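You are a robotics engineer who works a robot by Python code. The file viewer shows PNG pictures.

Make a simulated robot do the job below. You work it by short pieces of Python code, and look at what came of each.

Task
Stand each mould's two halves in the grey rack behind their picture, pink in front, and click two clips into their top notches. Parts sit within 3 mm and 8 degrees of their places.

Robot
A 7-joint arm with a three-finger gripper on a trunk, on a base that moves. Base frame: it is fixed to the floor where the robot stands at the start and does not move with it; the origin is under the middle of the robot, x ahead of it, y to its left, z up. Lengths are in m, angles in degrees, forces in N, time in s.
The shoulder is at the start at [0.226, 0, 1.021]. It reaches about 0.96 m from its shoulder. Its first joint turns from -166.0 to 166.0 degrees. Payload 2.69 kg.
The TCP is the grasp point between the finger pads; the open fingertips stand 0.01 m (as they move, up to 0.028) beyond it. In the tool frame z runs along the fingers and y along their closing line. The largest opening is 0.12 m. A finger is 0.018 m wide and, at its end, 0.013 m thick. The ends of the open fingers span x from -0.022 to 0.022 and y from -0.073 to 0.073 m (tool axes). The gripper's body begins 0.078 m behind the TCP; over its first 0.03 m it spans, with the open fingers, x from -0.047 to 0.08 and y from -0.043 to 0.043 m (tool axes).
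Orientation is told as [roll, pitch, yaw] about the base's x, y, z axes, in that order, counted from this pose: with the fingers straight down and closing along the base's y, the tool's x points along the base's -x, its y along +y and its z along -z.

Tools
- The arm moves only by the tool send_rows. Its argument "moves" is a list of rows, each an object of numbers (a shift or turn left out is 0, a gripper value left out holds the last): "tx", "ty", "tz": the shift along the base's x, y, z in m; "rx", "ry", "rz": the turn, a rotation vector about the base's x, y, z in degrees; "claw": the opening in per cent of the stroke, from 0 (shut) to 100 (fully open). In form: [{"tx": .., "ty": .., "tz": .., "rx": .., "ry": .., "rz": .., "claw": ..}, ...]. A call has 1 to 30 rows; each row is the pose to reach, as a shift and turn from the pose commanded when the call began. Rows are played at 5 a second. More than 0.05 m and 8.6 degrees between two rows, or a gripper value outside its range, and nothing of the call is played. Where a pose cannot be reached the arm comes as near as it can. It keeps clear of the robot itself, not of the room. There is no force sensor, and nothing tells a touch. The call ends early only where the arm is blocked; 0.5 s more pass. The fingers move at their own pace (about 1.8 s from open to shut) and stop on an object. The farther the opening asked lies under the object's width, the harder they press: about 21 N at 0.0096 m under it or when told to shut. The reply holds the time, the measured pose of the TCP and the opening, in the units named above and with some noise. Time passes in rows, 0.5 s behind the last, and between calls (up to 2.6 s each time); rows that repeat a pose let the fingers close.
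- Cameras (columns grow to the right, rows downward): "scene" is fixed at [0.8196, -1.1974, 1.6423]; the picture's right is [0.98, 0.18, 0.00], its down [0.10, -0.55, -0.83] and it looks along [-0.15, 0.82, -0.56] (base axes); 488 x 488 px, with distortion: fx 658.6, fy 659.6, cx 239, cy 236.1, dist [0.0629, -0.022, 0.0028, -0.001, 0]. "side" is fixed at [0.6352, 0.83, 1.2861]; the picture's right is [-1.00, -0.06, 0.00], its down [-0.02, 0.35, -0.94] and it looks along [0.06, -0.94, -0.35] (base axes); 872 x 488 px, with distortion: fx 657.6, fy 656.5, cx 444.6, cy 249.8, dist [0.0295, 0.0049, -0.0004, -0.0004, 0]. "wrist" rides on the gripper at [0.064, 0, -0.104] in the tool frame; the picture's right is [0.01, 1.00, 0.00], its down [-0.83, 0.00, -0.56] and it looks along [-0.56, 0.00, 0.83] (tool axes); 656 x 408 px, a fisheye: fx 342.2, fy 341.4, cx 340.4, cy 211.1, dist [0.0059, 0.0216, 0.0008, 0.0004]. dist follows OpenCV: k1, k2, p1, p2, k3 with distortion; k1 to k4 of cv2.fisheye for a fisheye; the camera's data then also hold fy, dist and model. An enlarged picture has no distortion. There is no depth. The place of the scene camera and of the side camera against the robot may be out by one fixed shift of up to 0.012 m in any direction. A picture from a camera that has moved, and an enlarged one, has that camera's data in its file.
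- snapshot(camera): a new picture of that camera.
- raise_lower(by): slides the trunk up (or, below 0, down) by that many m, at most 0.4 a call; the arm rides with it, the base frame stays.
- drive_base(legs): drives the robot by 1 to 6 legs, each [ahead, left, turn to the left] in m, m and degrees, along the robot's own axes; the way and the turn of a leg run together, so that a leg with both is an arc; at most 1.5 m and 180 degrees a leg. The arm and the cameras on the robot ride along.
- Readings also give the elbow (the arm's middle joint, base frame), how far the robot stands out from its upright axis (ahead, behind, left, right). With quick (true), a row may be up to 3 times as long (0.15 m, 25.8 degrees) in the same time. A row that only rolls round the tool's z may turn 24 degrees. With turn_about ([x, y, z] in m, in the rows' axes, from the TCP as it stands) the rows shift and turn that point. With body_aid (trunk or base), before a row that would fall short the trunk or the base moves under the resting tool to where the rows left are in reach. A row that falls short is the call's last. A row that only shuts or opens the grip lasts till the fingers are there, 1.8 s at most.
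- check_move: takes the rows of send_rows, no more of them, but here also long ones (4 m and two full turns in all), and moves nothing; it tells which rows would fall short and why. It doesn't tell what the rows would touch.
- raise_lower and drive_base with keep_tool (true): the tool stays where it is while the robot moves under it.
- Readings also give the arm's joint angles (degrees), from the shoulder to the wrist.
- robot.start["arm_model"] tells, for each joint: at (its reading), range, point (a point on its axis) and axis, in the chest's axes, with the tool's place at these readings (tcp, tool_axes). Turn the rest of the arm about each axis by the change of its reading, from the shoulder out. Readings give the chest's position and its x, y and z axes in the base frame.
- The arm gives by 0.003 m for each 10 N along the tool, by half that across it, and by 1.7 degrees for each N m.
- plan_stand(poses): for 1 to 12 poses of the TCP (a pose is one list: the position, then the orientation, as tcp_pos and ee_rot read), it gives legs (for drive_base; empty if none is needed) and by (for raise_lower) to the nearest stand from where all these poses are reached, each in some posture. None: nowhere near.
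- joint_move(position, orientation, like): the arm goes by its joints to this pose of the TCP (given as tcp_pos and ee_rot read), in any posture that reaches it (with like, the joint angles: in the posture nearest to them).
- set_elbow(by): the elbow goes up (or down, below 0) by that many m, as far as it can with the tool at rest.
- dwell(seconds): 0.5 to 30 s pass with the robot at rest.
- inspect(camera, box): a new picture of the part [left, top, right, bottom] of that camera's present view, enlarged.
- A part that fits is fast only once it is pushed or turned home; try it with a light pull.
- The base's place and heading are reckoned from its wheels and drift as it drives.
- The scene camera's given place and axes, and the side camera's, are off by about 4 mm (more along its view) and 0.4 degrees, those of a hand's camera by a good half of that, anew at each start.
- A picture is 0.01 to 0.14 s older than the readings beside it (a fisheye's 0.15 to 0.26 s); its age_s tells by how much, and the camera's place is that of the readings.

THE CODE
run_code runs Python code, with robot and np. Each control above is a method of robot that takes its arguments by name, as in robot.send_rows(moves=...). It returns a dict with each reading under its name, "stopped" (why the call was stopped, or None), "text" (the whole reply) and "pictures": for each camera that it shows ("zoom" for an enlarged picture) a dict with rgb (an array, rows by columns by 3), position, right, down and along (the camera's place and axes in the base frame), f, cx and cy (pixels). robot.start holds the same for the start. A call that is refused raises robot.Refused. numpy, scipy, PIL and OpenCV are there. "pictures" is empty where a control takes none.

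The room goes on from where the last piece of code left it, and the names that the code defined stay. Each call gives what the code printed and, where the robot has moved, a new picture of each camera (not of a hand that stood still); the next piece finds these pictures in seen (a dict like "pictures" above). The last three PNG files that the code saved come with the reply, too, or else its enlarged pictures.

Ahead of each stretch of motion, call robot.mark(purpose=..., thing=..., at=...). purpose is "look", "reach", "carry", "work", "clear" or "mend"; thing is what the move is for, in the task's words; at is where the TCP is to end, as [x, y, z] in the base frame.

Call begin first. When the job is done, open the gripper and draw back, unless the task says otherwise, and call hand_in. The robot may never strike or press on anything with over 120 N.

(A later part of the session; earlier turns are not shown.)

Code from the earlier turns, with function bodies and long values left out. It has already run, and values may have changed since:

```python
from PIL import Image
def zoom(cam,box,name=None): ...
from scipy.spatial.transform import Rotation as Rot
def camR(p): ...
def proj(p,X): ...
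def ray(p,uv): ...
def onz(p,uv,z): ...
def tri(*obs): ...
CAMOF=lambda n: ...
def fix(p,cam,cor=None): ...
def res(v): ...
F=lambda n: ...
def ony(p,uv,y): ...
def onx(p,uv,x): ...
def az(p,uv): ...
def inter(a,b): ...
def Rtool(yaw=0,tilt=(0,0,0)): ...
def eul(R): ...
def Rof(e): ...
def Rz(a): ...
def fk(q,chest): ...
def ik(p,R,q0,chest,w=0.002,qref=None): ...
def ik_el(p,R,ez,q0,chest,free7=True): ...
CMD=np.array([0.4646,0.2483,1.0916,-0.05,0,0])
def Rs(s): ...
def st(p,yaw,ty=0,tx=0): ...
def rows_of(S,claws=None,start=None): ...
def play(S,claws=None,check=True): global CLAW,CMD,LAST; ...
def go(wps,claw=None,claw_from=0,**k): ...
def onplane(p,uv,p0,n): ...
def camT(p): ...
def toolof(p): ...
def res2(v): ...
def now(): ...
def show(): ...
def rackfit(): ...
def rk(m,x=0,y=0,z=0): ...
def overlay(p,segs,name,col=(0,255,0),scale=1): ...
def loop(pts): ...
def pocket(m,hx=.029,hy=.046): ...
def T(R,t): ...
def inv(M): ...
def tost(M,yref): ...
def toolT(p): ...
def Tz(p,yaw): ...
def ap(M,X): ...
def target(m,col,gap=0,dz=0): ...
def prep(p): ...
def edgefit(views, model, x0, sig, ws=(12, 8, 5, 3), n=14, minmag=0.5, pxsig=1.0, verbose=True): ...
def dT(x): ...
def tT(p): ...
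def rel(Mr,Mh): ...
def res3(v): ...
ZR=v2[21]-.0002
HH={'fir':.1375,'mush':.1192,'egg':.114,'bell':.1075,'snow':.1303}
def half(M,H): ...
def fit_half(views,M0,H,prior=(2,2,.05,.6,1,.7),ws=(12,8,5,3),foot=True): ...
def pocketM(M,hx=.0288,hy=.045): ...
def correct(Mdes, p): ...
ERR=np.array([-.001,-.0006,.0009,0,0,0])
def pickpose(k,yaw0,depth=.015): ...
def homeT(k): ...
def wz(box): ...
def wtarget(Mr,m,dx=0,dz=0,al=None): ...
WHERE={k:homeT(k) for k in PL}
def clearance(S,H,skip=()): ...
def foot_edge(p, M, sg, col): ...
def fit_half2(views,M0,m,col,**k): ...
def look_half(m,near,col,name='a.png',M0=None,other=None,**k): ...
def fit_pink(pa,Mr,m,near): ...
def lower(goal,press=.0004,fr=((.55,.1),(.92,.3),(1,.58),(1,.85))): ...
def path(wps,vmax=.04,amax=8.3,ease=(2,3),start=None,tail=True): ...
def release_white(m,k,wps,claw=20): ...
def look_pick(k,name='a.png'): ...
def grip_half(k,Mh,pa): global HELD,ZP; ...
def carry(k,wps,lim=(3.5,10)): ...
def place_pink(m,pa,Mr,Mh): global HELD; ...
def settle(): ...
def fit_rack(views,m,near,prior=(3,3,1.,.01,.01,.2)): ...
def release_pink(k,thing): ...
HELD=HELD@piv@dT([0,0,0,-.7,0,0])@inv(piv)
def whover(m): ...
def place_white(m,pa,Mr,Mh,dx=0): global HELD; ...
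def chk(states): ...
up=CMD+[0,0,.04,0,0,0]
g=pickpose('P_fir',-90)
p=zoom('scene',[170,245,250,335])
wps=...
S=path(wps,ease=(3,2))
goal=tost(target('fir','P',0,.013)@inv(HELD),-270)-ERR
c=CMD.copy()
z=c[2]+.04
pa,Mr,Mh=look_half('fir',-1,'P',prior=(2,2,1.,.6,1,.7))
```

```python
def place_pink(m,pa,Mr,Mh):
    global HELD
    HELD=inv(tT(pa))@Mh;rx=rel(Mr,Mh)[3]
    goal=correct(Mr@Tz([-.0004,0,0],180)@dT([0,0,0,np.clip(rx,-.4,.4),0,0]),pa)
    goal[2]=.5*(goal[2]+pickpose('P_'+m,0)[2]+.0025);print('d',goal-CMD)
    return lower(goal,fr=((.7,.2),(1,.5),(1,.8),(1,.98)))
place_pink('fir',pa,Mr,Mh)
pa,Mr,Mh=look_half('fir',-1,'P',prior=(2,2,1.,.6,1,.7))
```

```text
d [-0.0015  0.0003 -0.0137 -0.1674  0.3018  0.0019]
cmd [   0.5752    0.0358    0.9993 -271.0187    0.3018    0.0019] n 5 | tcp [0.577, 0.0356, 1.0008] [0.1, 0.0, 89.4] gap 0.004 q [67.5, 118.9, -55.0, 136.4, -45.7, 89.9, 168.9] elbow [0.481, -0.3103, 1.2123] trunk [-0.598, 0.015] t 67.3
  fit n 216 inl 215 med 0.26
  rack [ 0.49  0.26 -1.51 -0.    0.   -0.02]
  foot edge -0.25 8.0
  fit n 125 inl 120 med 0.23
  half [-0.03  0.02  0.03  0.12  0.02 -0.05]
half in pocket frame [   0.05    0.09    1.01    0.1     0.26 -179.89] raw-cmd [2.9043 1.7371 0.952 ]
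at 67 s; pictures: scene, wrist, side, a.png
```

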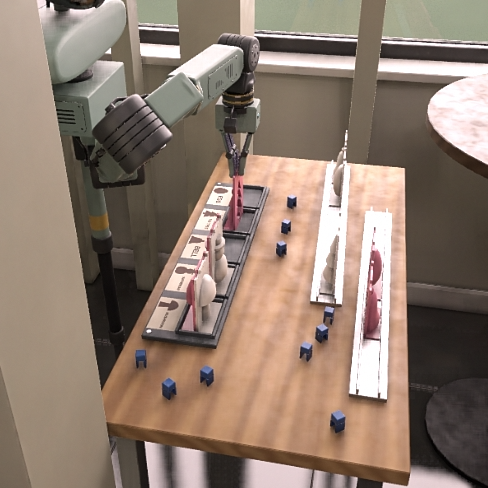

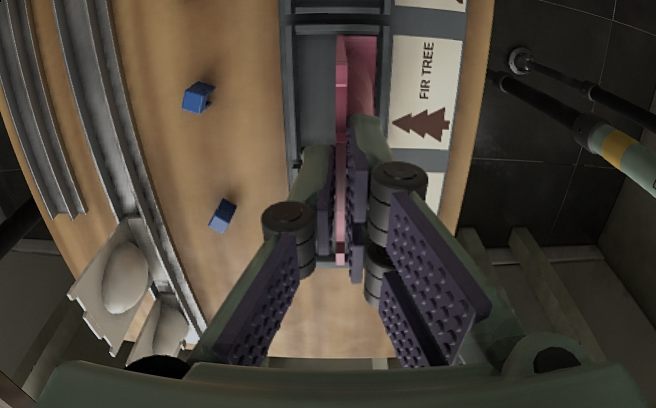

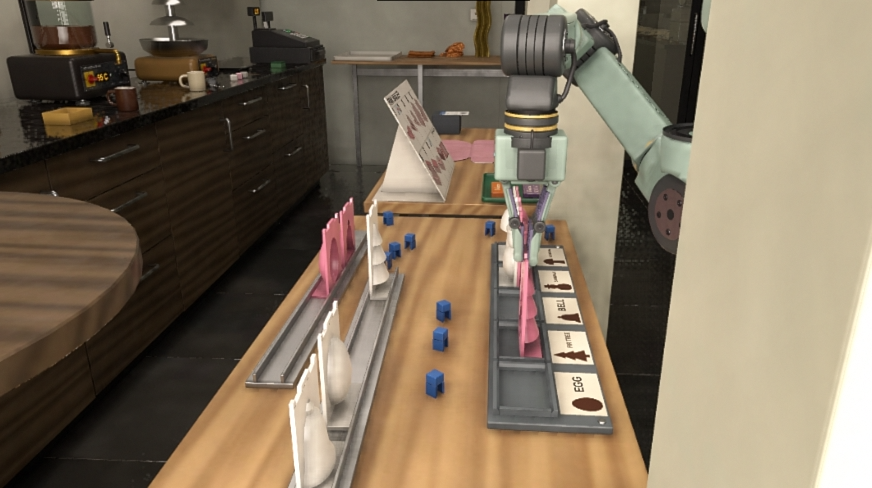

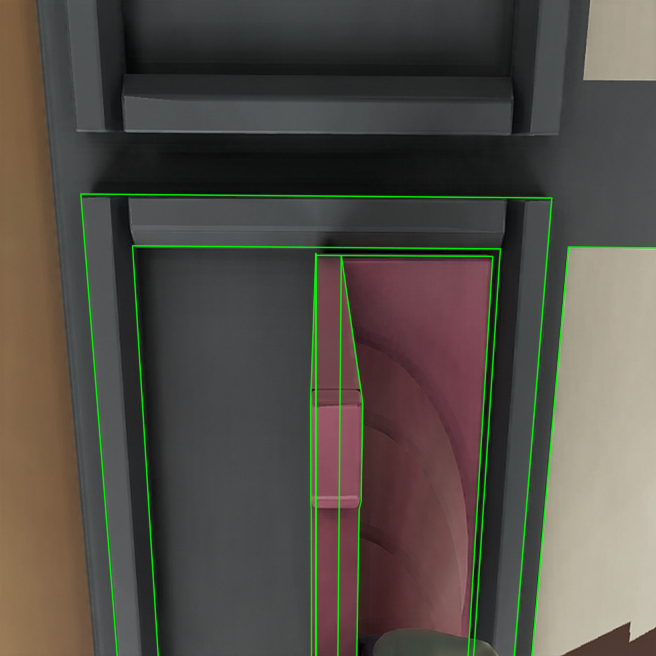

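```python
release_pink('P_fir','pink fir tree half')
g=pickpose('W_fir',-270);c=CMD.copy()
robot.mark(purpose='reach',thing='white fir tree half',at=[float(x) for x in g[:3]])
r=go([c+[0,0,.026,0,0,0],st([.62,.005,1.047],-270),st([.77,-.12,1.047],-269),g+[0,0,.026,0,0,0],g],ease=(1,3))
pa,Mh=look_pick('W_fir')
```

```text
cmd [   0.5752    0.0358    0.9993 -271.0187    0.3018    0.0019] n 1 | tcp [0.577, 0.0356, 1.0008] [0.1, 0.1, 88.9] gap 0.0239 q [67.6, 119.0, -55.0, 136.4, -45.6, 89.7, 169.3] elbow [0.4782, -0.3091, 1.212] trunk [-0.598, 0.015] t 68.4
cmd [   0.8041   -0.1449    0.9977 -268.95      0.        0.    ] n 12 | tcp [0.802, -0.1471, 0.9982] [0.0, 0.1, 91.2] gap 0.0239 q [65.1, 107.1, -72.8, 98.2, -70.1, 103.7, 127.0] elbow [0.509, -0.332, 1.1367] trunk [-0.598, 0.015] t 71.1
  fit n 114 inl 94 med 0.25
  half [-1.15 -2.11  0.01  0.34  0.22  0.02]
tab centre in tool mm [-2.4352 -1.4146 11.1497] rel tool [ 0.33  0.12 89.81] raw-cmd [-2.202  -1.739   0.9317] [-0.1022  0.014  91.2582]
at 71 s; pictures: scene, wrist, side, a.png
```

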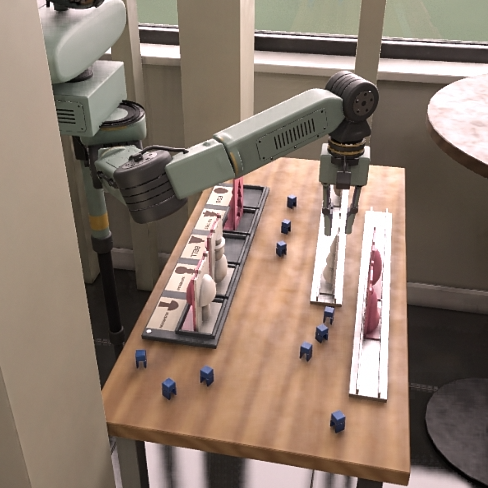

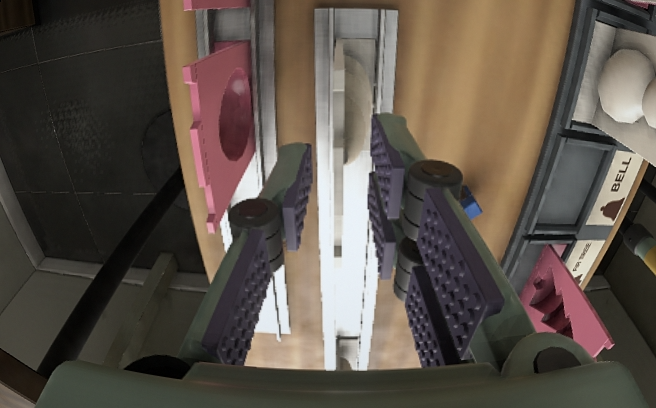

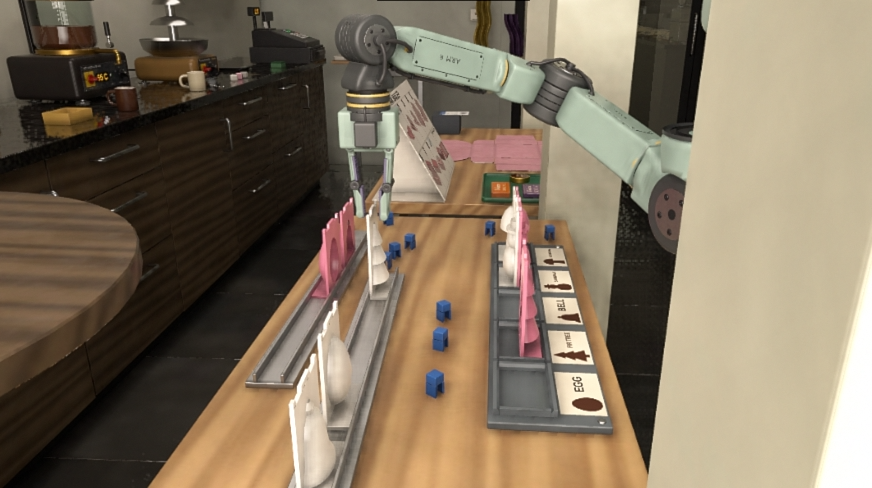

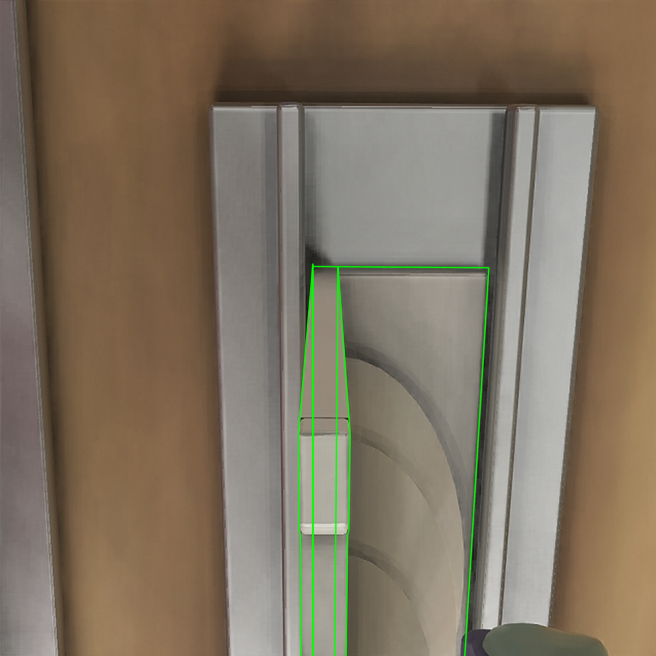

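```python
robot.mark(purpose='carry',thing='white fir tree half',at=[0.596,0.036,1.002])
grip_half('W_fir',Mh,pa)
goal=whover('fir');c=CMD.copy();z=c[2]+.04;print(goal)
r=carry('W_fir',[c+[0,0,.022,0,0,0],st([.78,-.135,z],-260),st([.72,-.07,z],-200),st([.67,.01,z],-132,2),st([.625,goal[1],z-.008],-96,goal[4]*.9),goal])
settle()
pa,Mr,Mh,Mp=look_half('fir',1,'W',prior=(2,2,1.,.6,1,.7))
```

```text
cmd [   0.8054   -0.1449    0.9977 -268.95      0.        0.    ] n 2 | tcp [0.8041, -0.1459, 0.9989] [0.0, 0.1, 91.2] gap 0.004 q [64.8, 107.1, -73.0, 97.8, -70.2, 103.7, 126.9] elbow [0.5127, -0.3328, 1.1379] trunk [-0.598, 0.015] t 72.0
held [ -2.4352  -2.     148.6493] 1.0
[  0.6025   0.038    1.0152 -90.8512   6.7556   0.1004]
26 [(4.3, 'P_fir'), (16.1, 'k2'), (19.9, 'k3'), (43.7, 'k4')]
cmd [  0.6025   0.038    1.0152 -90.8512   6.7556   0.1004] n 26 | tcp [0.6022, 0.0381, 1.0166] [-6.6, 0.2, -90.8] gap 0.004 q [54.4, 105.8, -56.0, 127.5, -48.7, 105.5, -4.5] elbow [0.5589, -0.2986, 1.1391] trunk [-0.598, 0.015] t 77.4
  fit n 205 inl 205 med 0.23
  rack [-1.06  0.08 -1.1   0.    0.   -0.1 ]
  foot edge 0.15 66.0
  fit n 122 inl 119 med 0.19
  half [-0.47  0.02 -0.23 -0.02 -0.06 -0.18]
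half in pocket frame [ 4.39  0.48 17.21  0.24  6.86 -0.19] raw-cmd [-1.6882 -1.3961  0.8183]
  fit n 49 inl 44 med 0.49
pink in pocket frame [   1.07   -0.27   -0.     -0.01    0.1  -179.95]
at 78 s; pictures: scene, wrist, side, a.png
```

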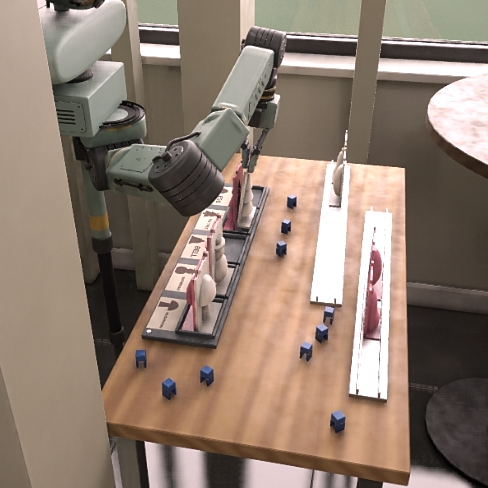

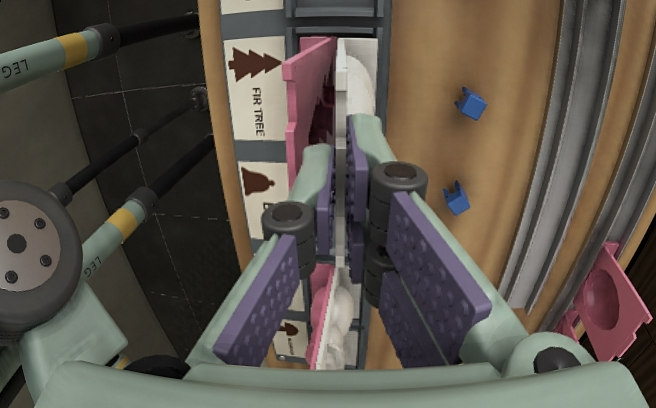

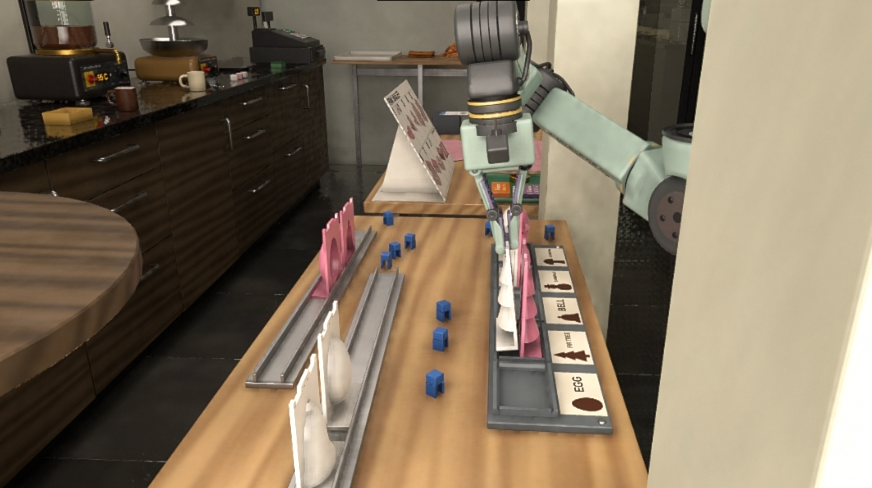

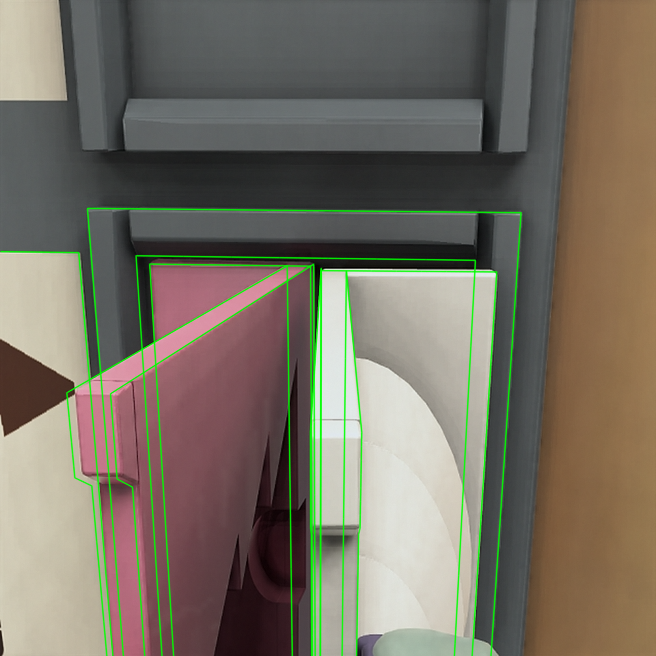

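```python
def place_white(m,pa,Mr,Mh,dx=-.0003):
    global HELD
    HELD=inv(tT(pa))@Mh;rx=rel(Mr,Mh)[3]
    Mr=Mr.copy();Mr[2,3]=.5*(Mr[2,3]+ZR)
    goal=correct(wtarget(Mr,m,dx,0)@dT([0,0,0,np.clip(rx,-.4,.4),0,0]),pa);print('d',goal-CMD)
    return lower(goal,fr=((.55,.1),(.92,.32),(1,.62),(1,.88),(1,1.)))
place_white('fir',pa,Mr,Mh)
pa,Mr,Mh,Mp=look_half('fir',1,'W',prior=(2,2,1.,.6,1,.7))
p=zoom('side',[470,225,570,375]);Image.fromarray(p['rgb']).save('b.png')
```

```text
d [-0.0047 -0.0003 -0.0134  0.1839 -0.106  -0.0316]
cmd [  0.5978   0.0377   1.0015 -90.6673   6.6496   0.0688] n 6 | tcp [0.5989, 0.036, 1.0037] [-6.8, 0.3, -90.4] gap 0.004 q [57.0, 107.7, -58.4, 129.9, -48.8, 101.5, -6.9] elbow [0.5446, -0.3064, 1.15] trunk [-0.598, 0.015] t 79.3
  fit n 183 inl 183 med 0.24
  rack [-1.38  0.36 -0.9   0.    0.    0.01]
  foot edge -0.0 28.2
  fit n 123 inl 118 med 0.22
  half [-0.02  0.03  0.12 -0.02  0.    0.03]
half in pocket frame [ 0.12 -0.43  3.62  0.23  6.77  0.3 ] raw-cmd [-2.3108 -1.5095  1.9335]
  fit n 51 inl 50 med 0.23
pink in pocket frame [ -0.5    0.18   0.    -0.17  -0.16 179.96]
at 79 s; pictures: scene, wrist, side, a.png, b.png
```

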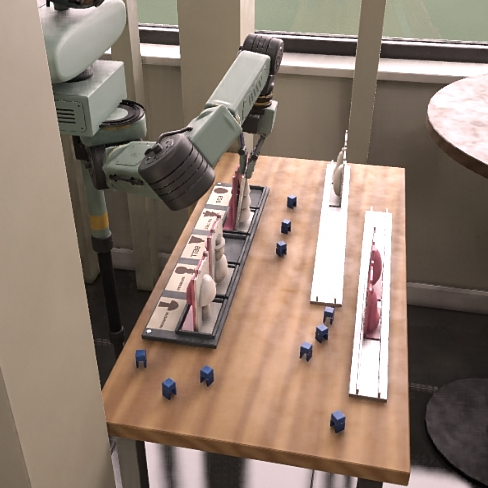

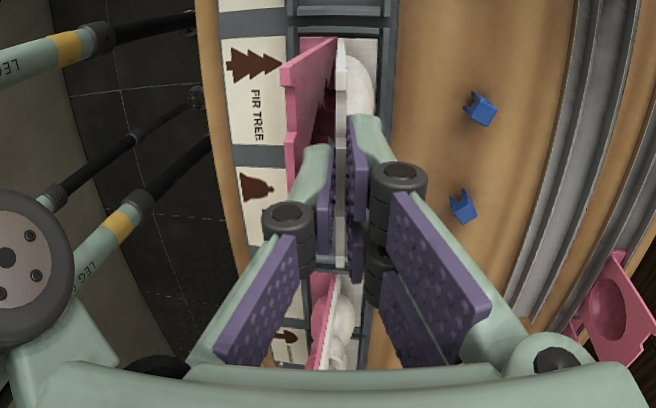

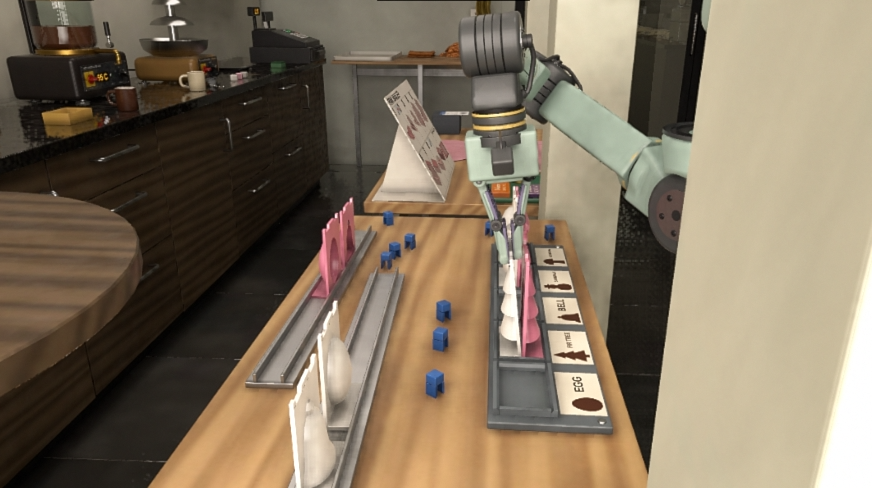

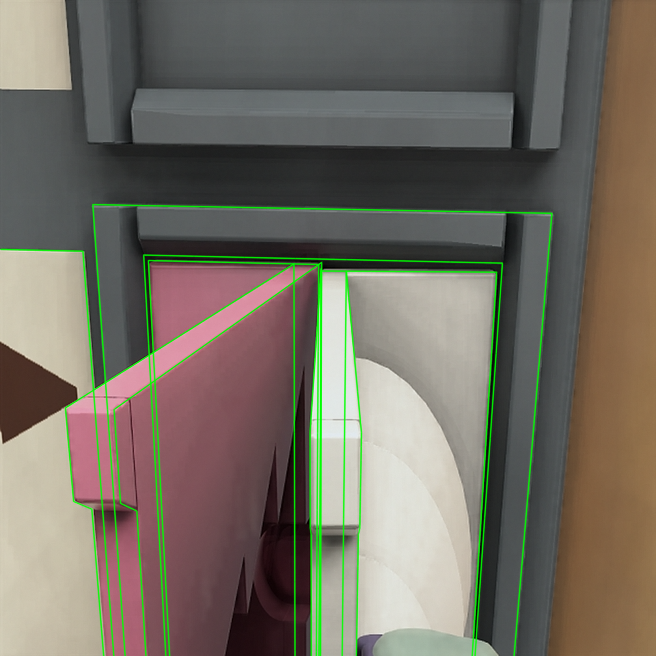

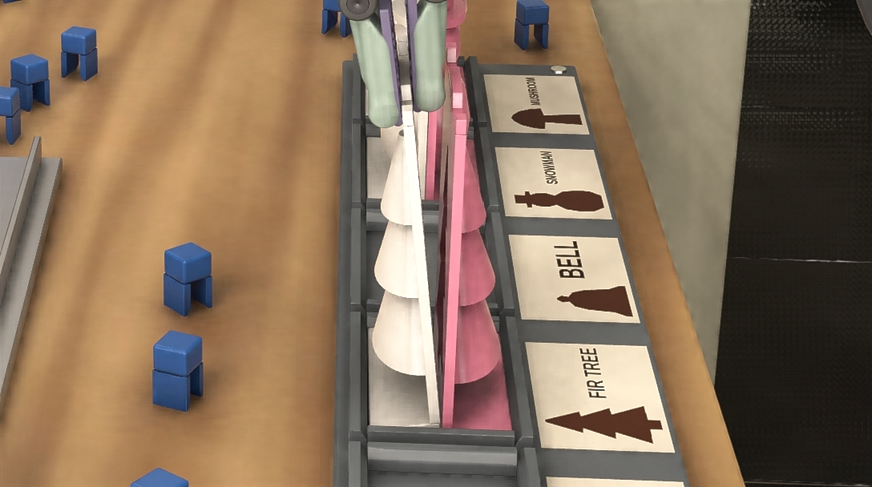

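```python
g=pickpose('P_egg',-270);c=CMD.copy()
robot.mark(purpose='clear',thing='white fir tree half',at=[float(x) for x in c[:3]+[0,0,.03]])
r=release_white('fir','pink egg half',[st([.635,.015,1.047],-112,4),st([.84,-.125,1.03],-255),g+[0,0,.024,0,0,0],g])
WHERE['W_fir']=target('fir','W')
pa,Mh=look_pick('P_egg')
p=zoom('side',[470,225,570,375]);Image.fromarray(p['rgb']).save('b.png')
```

```text
cmd [  0.6003   0.0377   1.0295 -90.6673   6.6496   0.0688] n 5 | tcp [0.6003, 0.0371, 1.0285] [-6.7, -0.2, -90.5] gap 0.0083 q [56.2, 109.8, -56.0, 126.5, -46.4, 103.9, -7.2] elbow [0.5425, -0.3018, 1.163] trunk [-0.598, 0.015] t 80.7
NOT PLAYED would fall short: row 23, 24, 25, 26 (row 23: joint 6, 7 at its end (1 is at the shoulder); short by 0.006 m and 62.0 degrees; another posture of the arm reaches the last pose; with body_aid the robot looks for a place from which the rows are in reach)
Traceback (most recent call last):
  File "code51", line 4, in <module>
    r=release_white('fir','pink egg half',[st([.635,.015,1.047],-112,4),st([.84,-.125,1.03],-255),g+[0,0,.024,0,0,0],g])
  File "code38", line 30, in release_white
    return go(wps,claw=claw,ease=(1,3))
  File "code19", line 46, in go
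    return play(S,cl)
  File "code19", line 37, in play
    if 'row' in str(c.get('would fall short','')): print('NOT PLAYED',c['text']);raise RuntimeError('short')
                                                                                 ^^^^^^^^^^^^^^^^^^^^^^^^^^^
RuntimeError: short
at 81 s; pictures: scene, wrist, side
```

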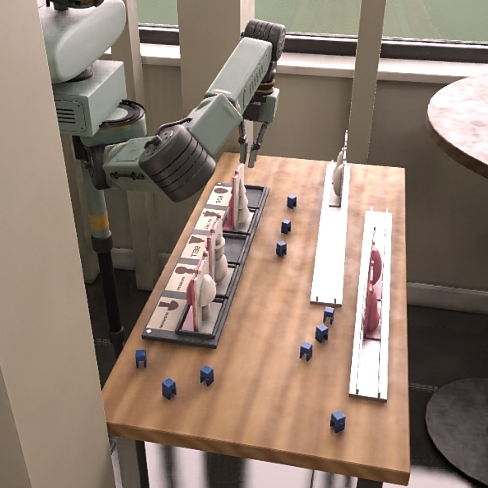

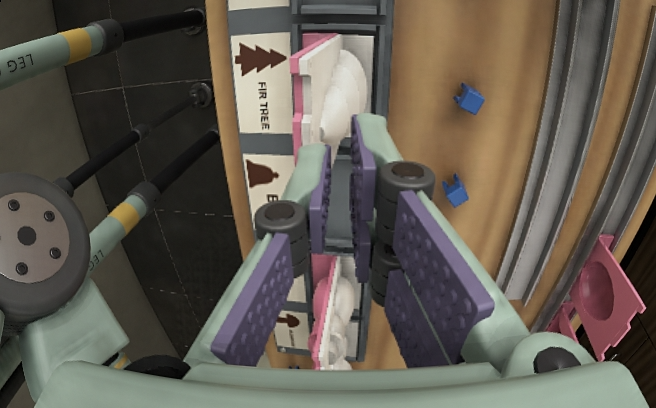

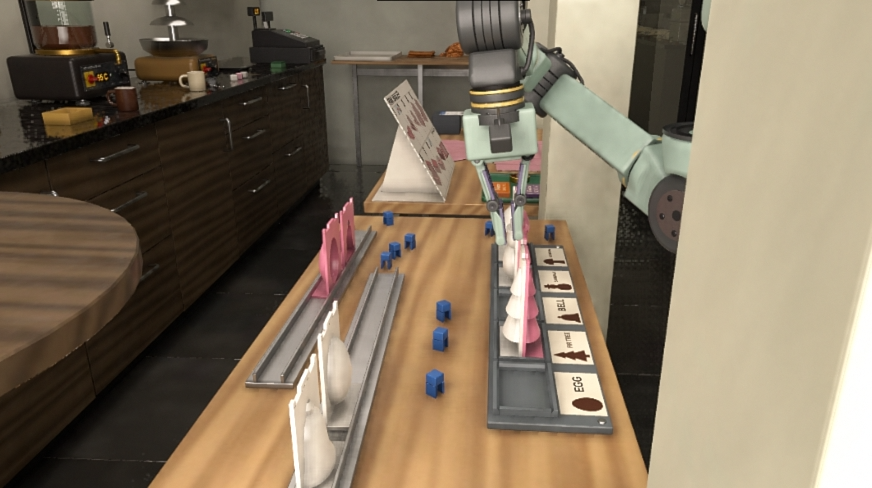

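```python
def rows_of(S,claws=None,start=None):
    s0=CMD if start is None else start;rows=[];prev=np.zeros(3)
    for i,s in enumerate(S):
        rv=np.degrees(Rot.from_matrix(Rs(s)@Rs(s0).T).as_rotvec());d=s[:3]-s0[:3];n=np.linalg.norm(rv)
        if n>1e-6:
            alt=rv*(1-360/n)
            if np.linalg.norm(alt-prev)<np.linalg.norm(rv-prev): rv=alt
        prev=rv
        row=dict(tx=d[0],ty=d[1],tz=d[2],rx=rv[0],ry=rv[1],rz=rv[2])
        if claws is not None and claws[i] is not None: row['claw']=claws[i]
        rows.append({k:round(float(x),5) for k,x in row.items()})
    return rows
WHERE['W_fir']=target('fir','W')
wps=[st([.635,.015,1.047],-112,4),st([.84,-.125,1.03],-255),g+[0,0,.024,0,0,0],g]
S=path(wps,ease=(1,3));print(len(S),robot.check_move(moves=rows_of(S))['text'])
for m in ['bell','egg']:
    g2=pickpose('P_'+m,-90);pl=st(rk(m,0,0,HH[m]+.012),-270.85);w=pickpose('W_'+m,-270)
    print(m,chk([g2,g2+[0,0,.04,0,0,0],pl+[0,0,.04,0,0,0],pl,w+[0,0,.05,0,0,0],w]))
chn=np.array(LAST['chest position'])
for p in [pl[:3],w[:3],pickpose('W_bell',0)[:3]]:
  for ez in(1.16,1.26):
    q,e=ik_el(np.array(p),Rtool(0),ez,np.array([40,105,-50,100,-50,100,-100.]),chn);print(np.round(q),q[6]+270.85,fk(q,chn)[2][3])
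p=zoom('side',[470,225,570,375])
```

```text
26 every row is in reach
bell every row is in reach
egg would fall short: row 5, 6, 7 (row 5: joint 2, 7 at its end (1 is at the shoulder); short by 0.018 m and 7.0 degrees; another posture of the arm reaches the last pose; with body_aid the robot looks for a place from which the rows are in reach)
[ 36. 110. -63. 131. -57.  96. -78.] 192.951915079863 [ 0.625  -0.2076  1.16  ]
[ 43. 124. -67. 131. -50.  83. -87.] 183.73299773583062 [ 0.5704 -0.2138  1.2354]
[  23.  112.  -83.   93.  -68.   96. -108.] 162.65675973819435 [ 0.6553 -0.1391  1.16  ]
[  24.  124.  -94.   93.  -56.   85. -114.] 156.89516069105287 [ 0.6247 -0.1277  1.2216]
[   5.  112.  -89.   79.  -68.   95. -105.] 165.73780323251012 [ 0.6707 -0.0336  1.16  ]
[   4.  124. -104.   79.  -54.   85. -111.] 160.05977703901326 [ 0.641  -0.0236  1.2166]
at 81 s; pictures: scene, wrist, side, 225_zoom.png
```

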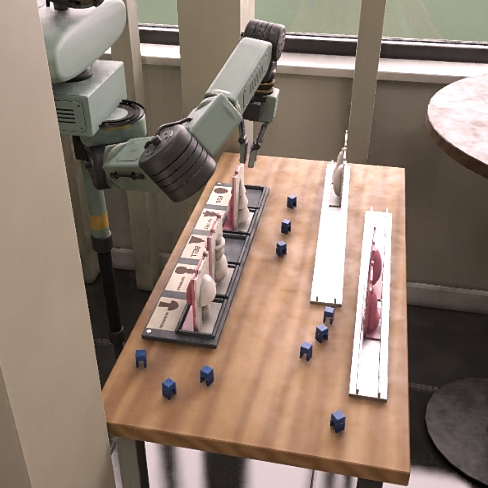

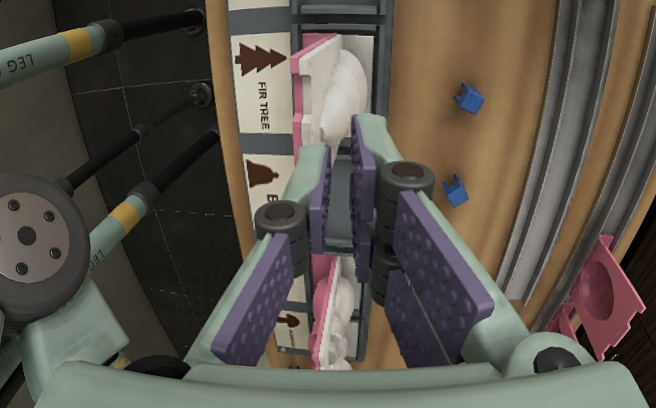

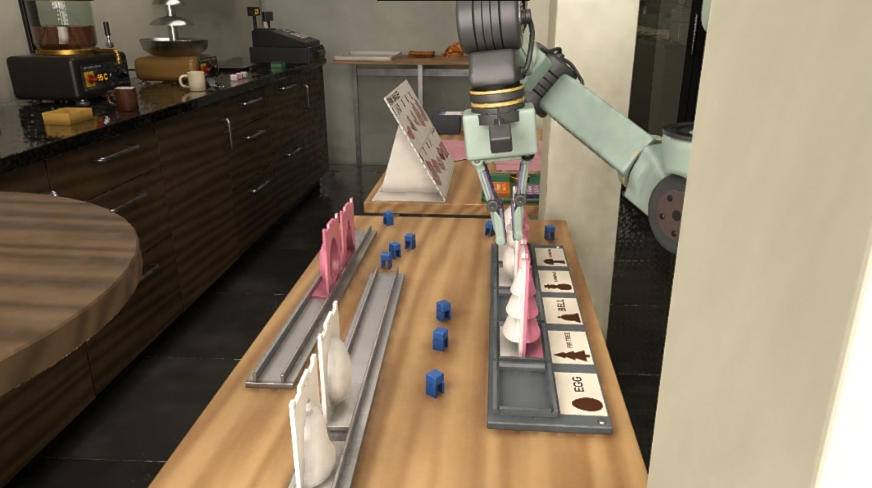

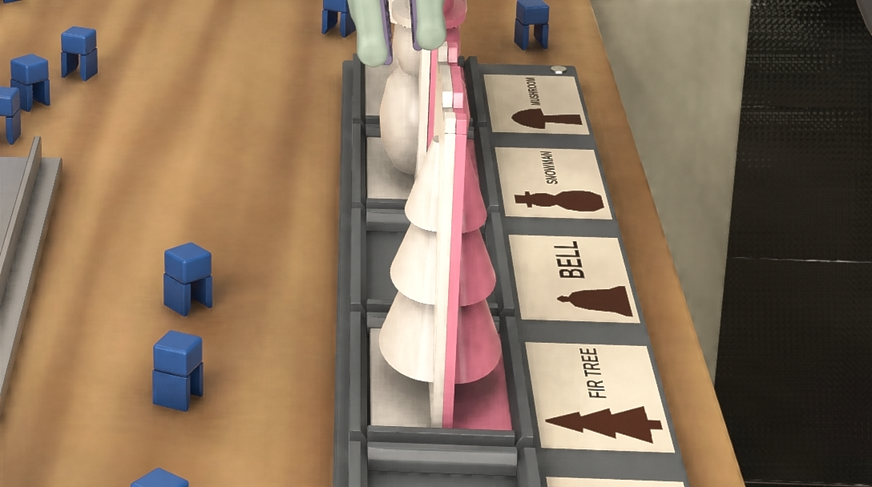

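```python
robot.mark(purpose='reach',thing='pink egg half',at=[float(x) for x in g[:3]])
r=go(wps,claw=20,ease=(1,3))
pa,Mh=look_pick('P_egg')
```

```text
cmd [   0.8701   -0.1434    0.9742 -271.12      0.        0.    ] n 26 | tcp [0.8705, -0.1463, 0.9757] [0.0, -0.2, 89.1] gap 0.0236 q [56.7, 112.4, -85.5, 84.9, -67.9, 96.0, 121.3] elbow [0.5477, -0.2954, 1.159] trunk [-0.598, 0.015] t 86.3
  fit n 100 inl 76 med 0.49
  half [ 0.03  0.57 -0.01  0.69 -0.39 -0.38]
tab centre in tool mm [-0.5735  0.3228 11.5556] rel tool [  0.59  -0.47 -90.68] raw-cmd [ 0.2615 -1.0714  2.8538] [ 0.077  -0.0942 89.1766]
at 86 s; pictures: scene, wrist, side, a.png
```

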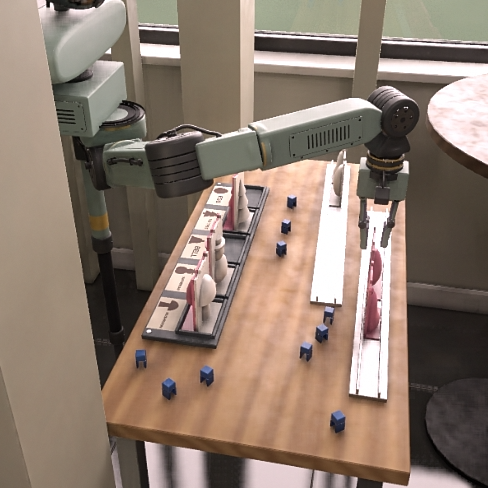

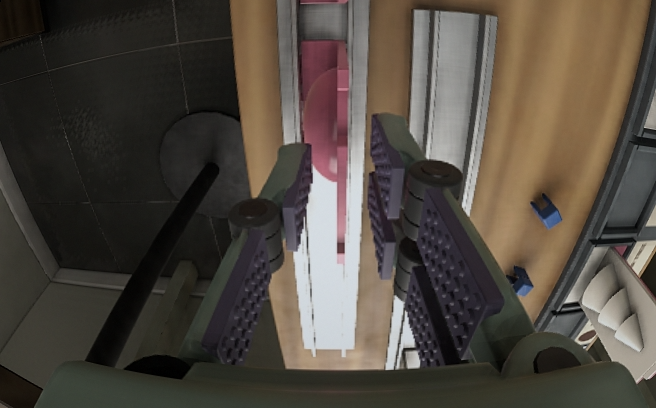

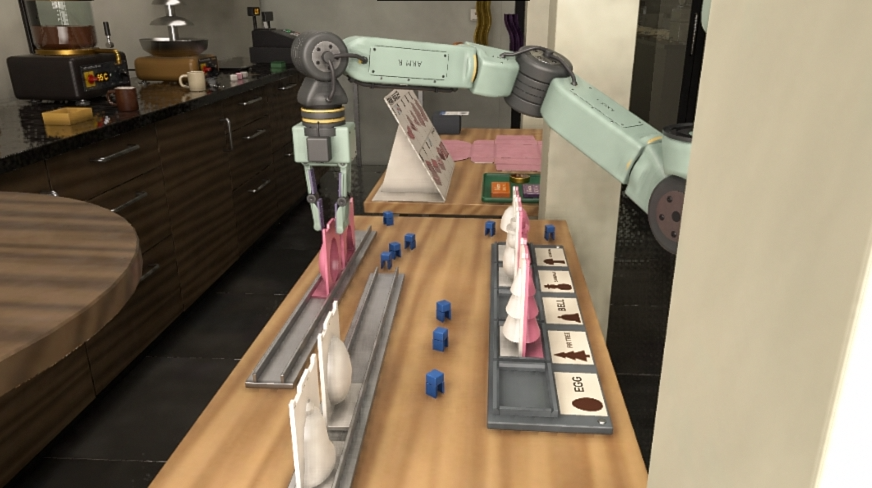

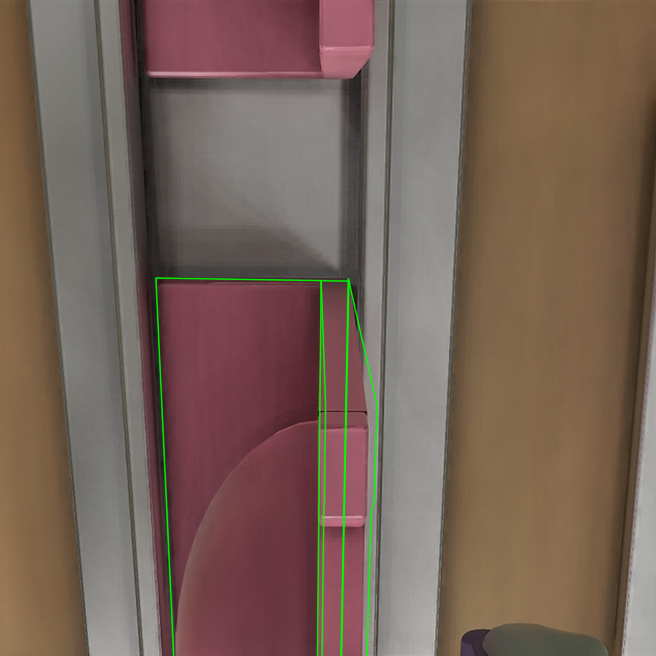

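```python
robot.mark(purpose='carry',thing='pink egg half',at=[0.577,0.147,0.977])
grip_half('P_egg',Mh,pa)
goal=tost(target('egg','P',0,.013)@inv(HELD),-90)-ERR;c=CMD.copy();z=c[2]+.04;print(goal)
r=carry('P_egg',[c+[0,0,.022,0,0,0],st([.85,-.13,z],-262),st([.75,-.02,z],-200),st([.675,.11,z],-130),st([.605,goal[1],z-.004],-96),goal],(10,10))
settle()
pa,Mr,Mh=look_half('egg',1,'P',prior=(2,2,1.,.6,1,.7))
```

```text
cmd [   0.8701   -0.1434    0.9742 -271.12      0.        0.    ] n 1 | tcp [0.8705, -0.1463, 0.9754] [0.0, -0.2, 89.1] gap 0.0039 q [56.7, 112.3, -85.5, 84.9, -67.9, 96.0, 121.3] elbow [0.5477, -0.2954, 1.159] trunk [-0.598, 0.015] t 87.3
held [ -0.5735   2.     125.0527] -1.0
[  0.5783   0.1483   0.9896 -90.8512   0.       0.    ]
26 [(19.5, 'W_fir'), (19.7, 'k1'), (20.0, 'k2'), (23.8, 'P_fir')]
cmd [  0.5783   0.1483   0.9896 -90.8512   0.       0.    ] n 26 | tcp [0.5791, 0.1479, 0.9907] [-0.1, -0.1, -91.0] gap 0.0039 q [33.1, 106.9, -60.2, 129.6, -57.5, 100.5, 15.1] elbow [0.6353, -0.2, 1.143] trunk [-0.598, 0.015] t 93.0
  fit n 168 inl 168 med 0.46
  rack [-2.01  0.37 -0.71  0.    0.    0.01]
  foot edge 0.85 16.4
  fit n 110 inl 108 med 0.29
  half [ 0.5   0.55 -0.55 -0.16 -0.   -0.17]
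half in pocket frame [  1.33  -2.02  12.85   0.34  -0.11 179.67] raw-cmd [-0.7566 -2.3764 -0.3663]
at 93 s; pictures: scene, wrist, side, a.png
```

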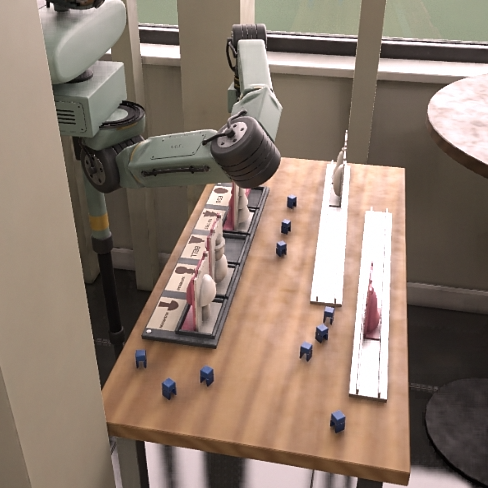

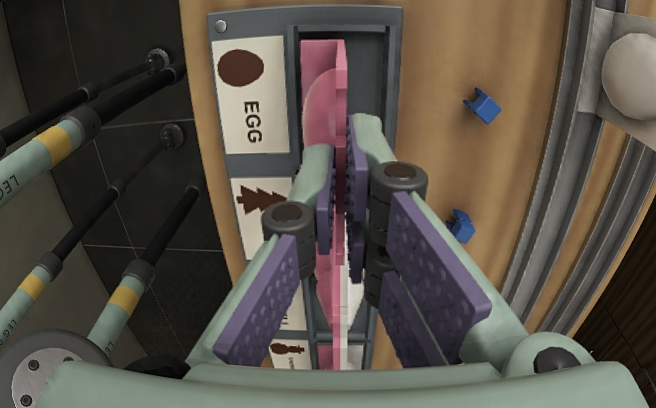

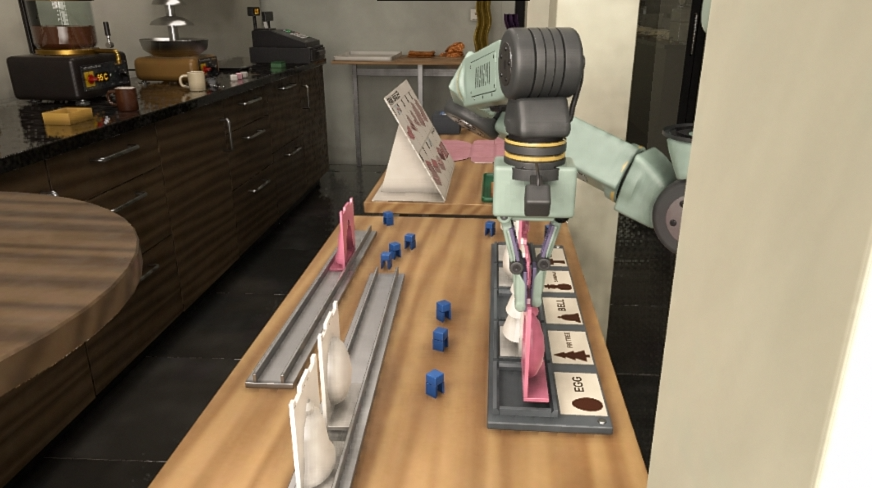

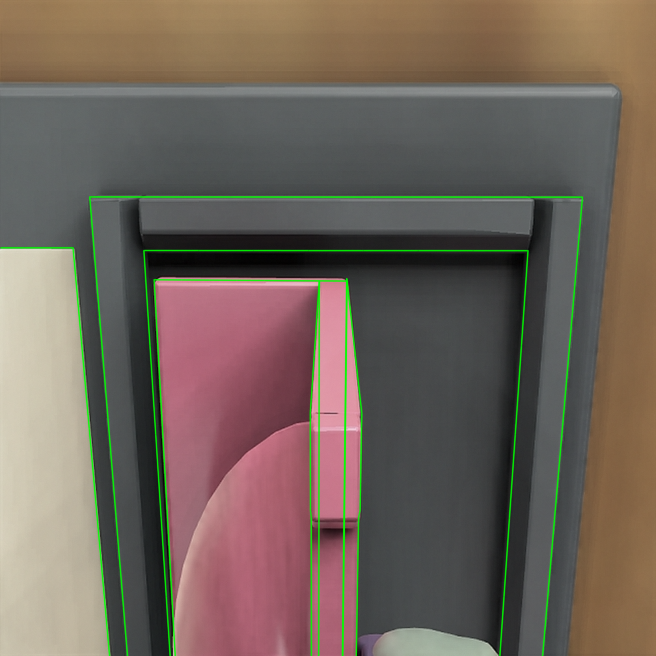

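```python
place_pink('egg',pa,Mr,Mh)
pa,Mr,Mh=look_half('egg',1,'P',prior=(2,2,1.,.6,1,.7))
```

```text
d [-0.002   0.002  -0.0129  0.3368 -0.112   0.0007]
cmd [  0.5764   0.1504   0.9763 -90.5144  -0.112    0.0007] n 5 | tcp [0.5776, 0.1499, 0.9784] [0.1, -0.2, -90.5] gap 0.0039 q [32.8, 106.2, -61.7, 130.8, -58.9, 99.4, 15.3] elbow [0.6378, -0.197, 1.1376] trunk [-0.598, 0.015] t 94.5
  fit n 168 inl 168 med 0.48
  rack [-1.38  0.57 -2.99  0.    0.    0.05]
  foot edge 0.0 10.2
  fit n 116 inl 113 med 0.25
  half [-0.01  1.08 -0.82 -0.56  0.07 -0.01]
half in pocket frame [  -0.81    0.      1.52   -0.16   -0.01 -179.82] raw-cmd [ 0.2681 -0.8435  1.6191]
at 95 s; pictures: scene, wrist, side, a.png
```

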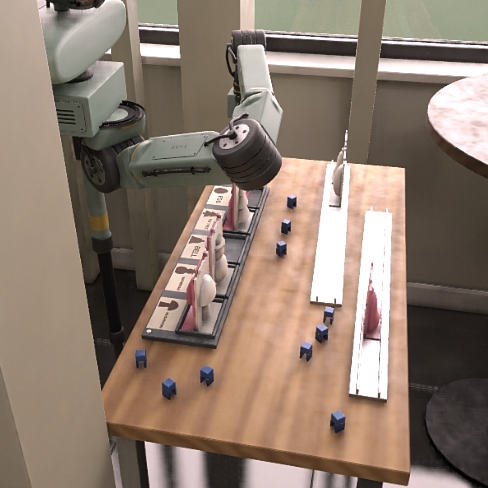

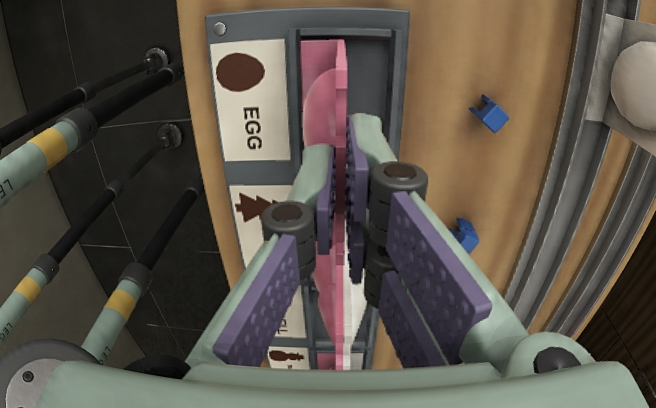

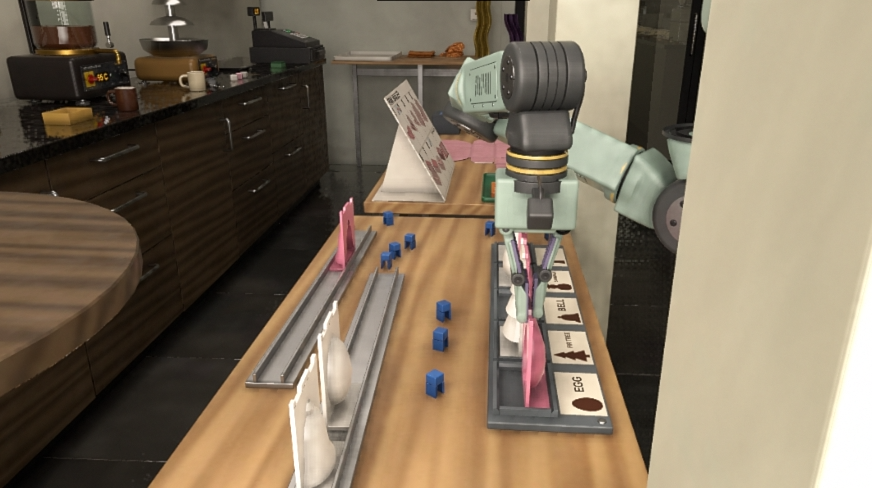

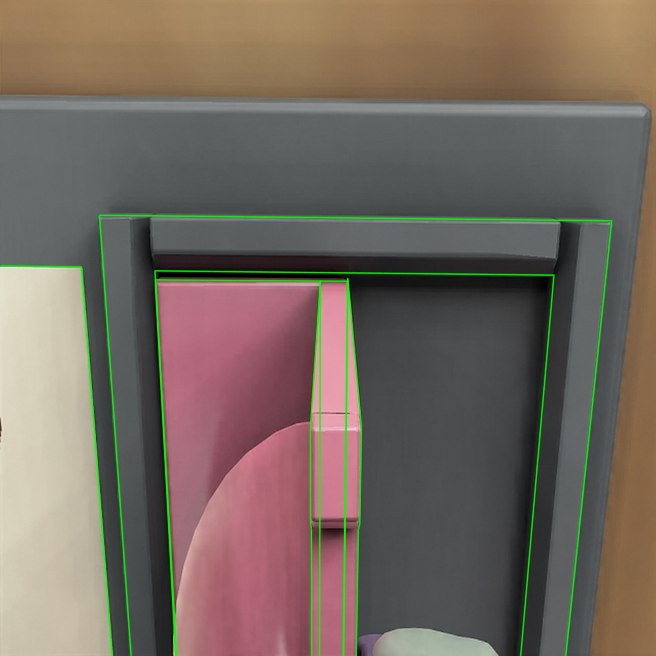

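```python
p0=zoom('side',[480,340,580,440])
release_pink('P_egg','pink egg half')
g=pickpose('W_egg',-270);c=CMD.copy()
robot.mark(purpose='reach',thing='white egg half',at=[float(x) for x in g[:3]])
r=go([c+[0,0,.024,0,0,0],st([.605,.155,1.025],-115),st([.78,.186,1.02],-255),g+[0,0,.024,0,0,0],g],ease=(1,3))
pa,Mh=look_pick('W_egg')
p=zoom('side',[480,340,580,440]);Image.fromarray(np.hstack([p0['rgb'][:,200:670],p['rgb'][:,200:670]])).save('b.png')
```

```text
cmd [  0.5764   0.1504   0.9763 -90.5144  -0.112    0.0007] n 1 | tcp [0.5775, 0.1496, 0.9765] [0.1, -0.2, -90.5] gap 0.0242 q [32.8, 106.2, -61.8, 130.9, -59.0, 99.3, 15.3] elbow [0.6376, -0.2006, 1.137] trunk [-0.598, 0.015] t 95.3
cmd [   0.7979    0.1897    0.974  -268.95      0.        0.    ] n 26 | tcp [0.799, 0.19, 0.9757] [0.1, -0.1, 91.0] gap 0.0242 q [23.5, 114.3, -84.8, 91.8, -65.3, 93.9, 159.5] elbow [0.6459, -0.1388, 1.1679] trunk [-0.598, 0.015] t 100.9
  fit n 115 inl 99 med 0.2
  half [ 0.67 -2.88 -0.01 -0.12  0.09  0.1 ]
tab centre in tool mm [-2.809   1.0947 11.5404] rel tool [ 0.05  0.09 90.19] raw-cmd [ 0.6471 -0.4893  3.2341] [ 0.0033 -0.1632 90.9599]
at 101 s; pictures: scene, wrist, side, a.png, b.png
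```

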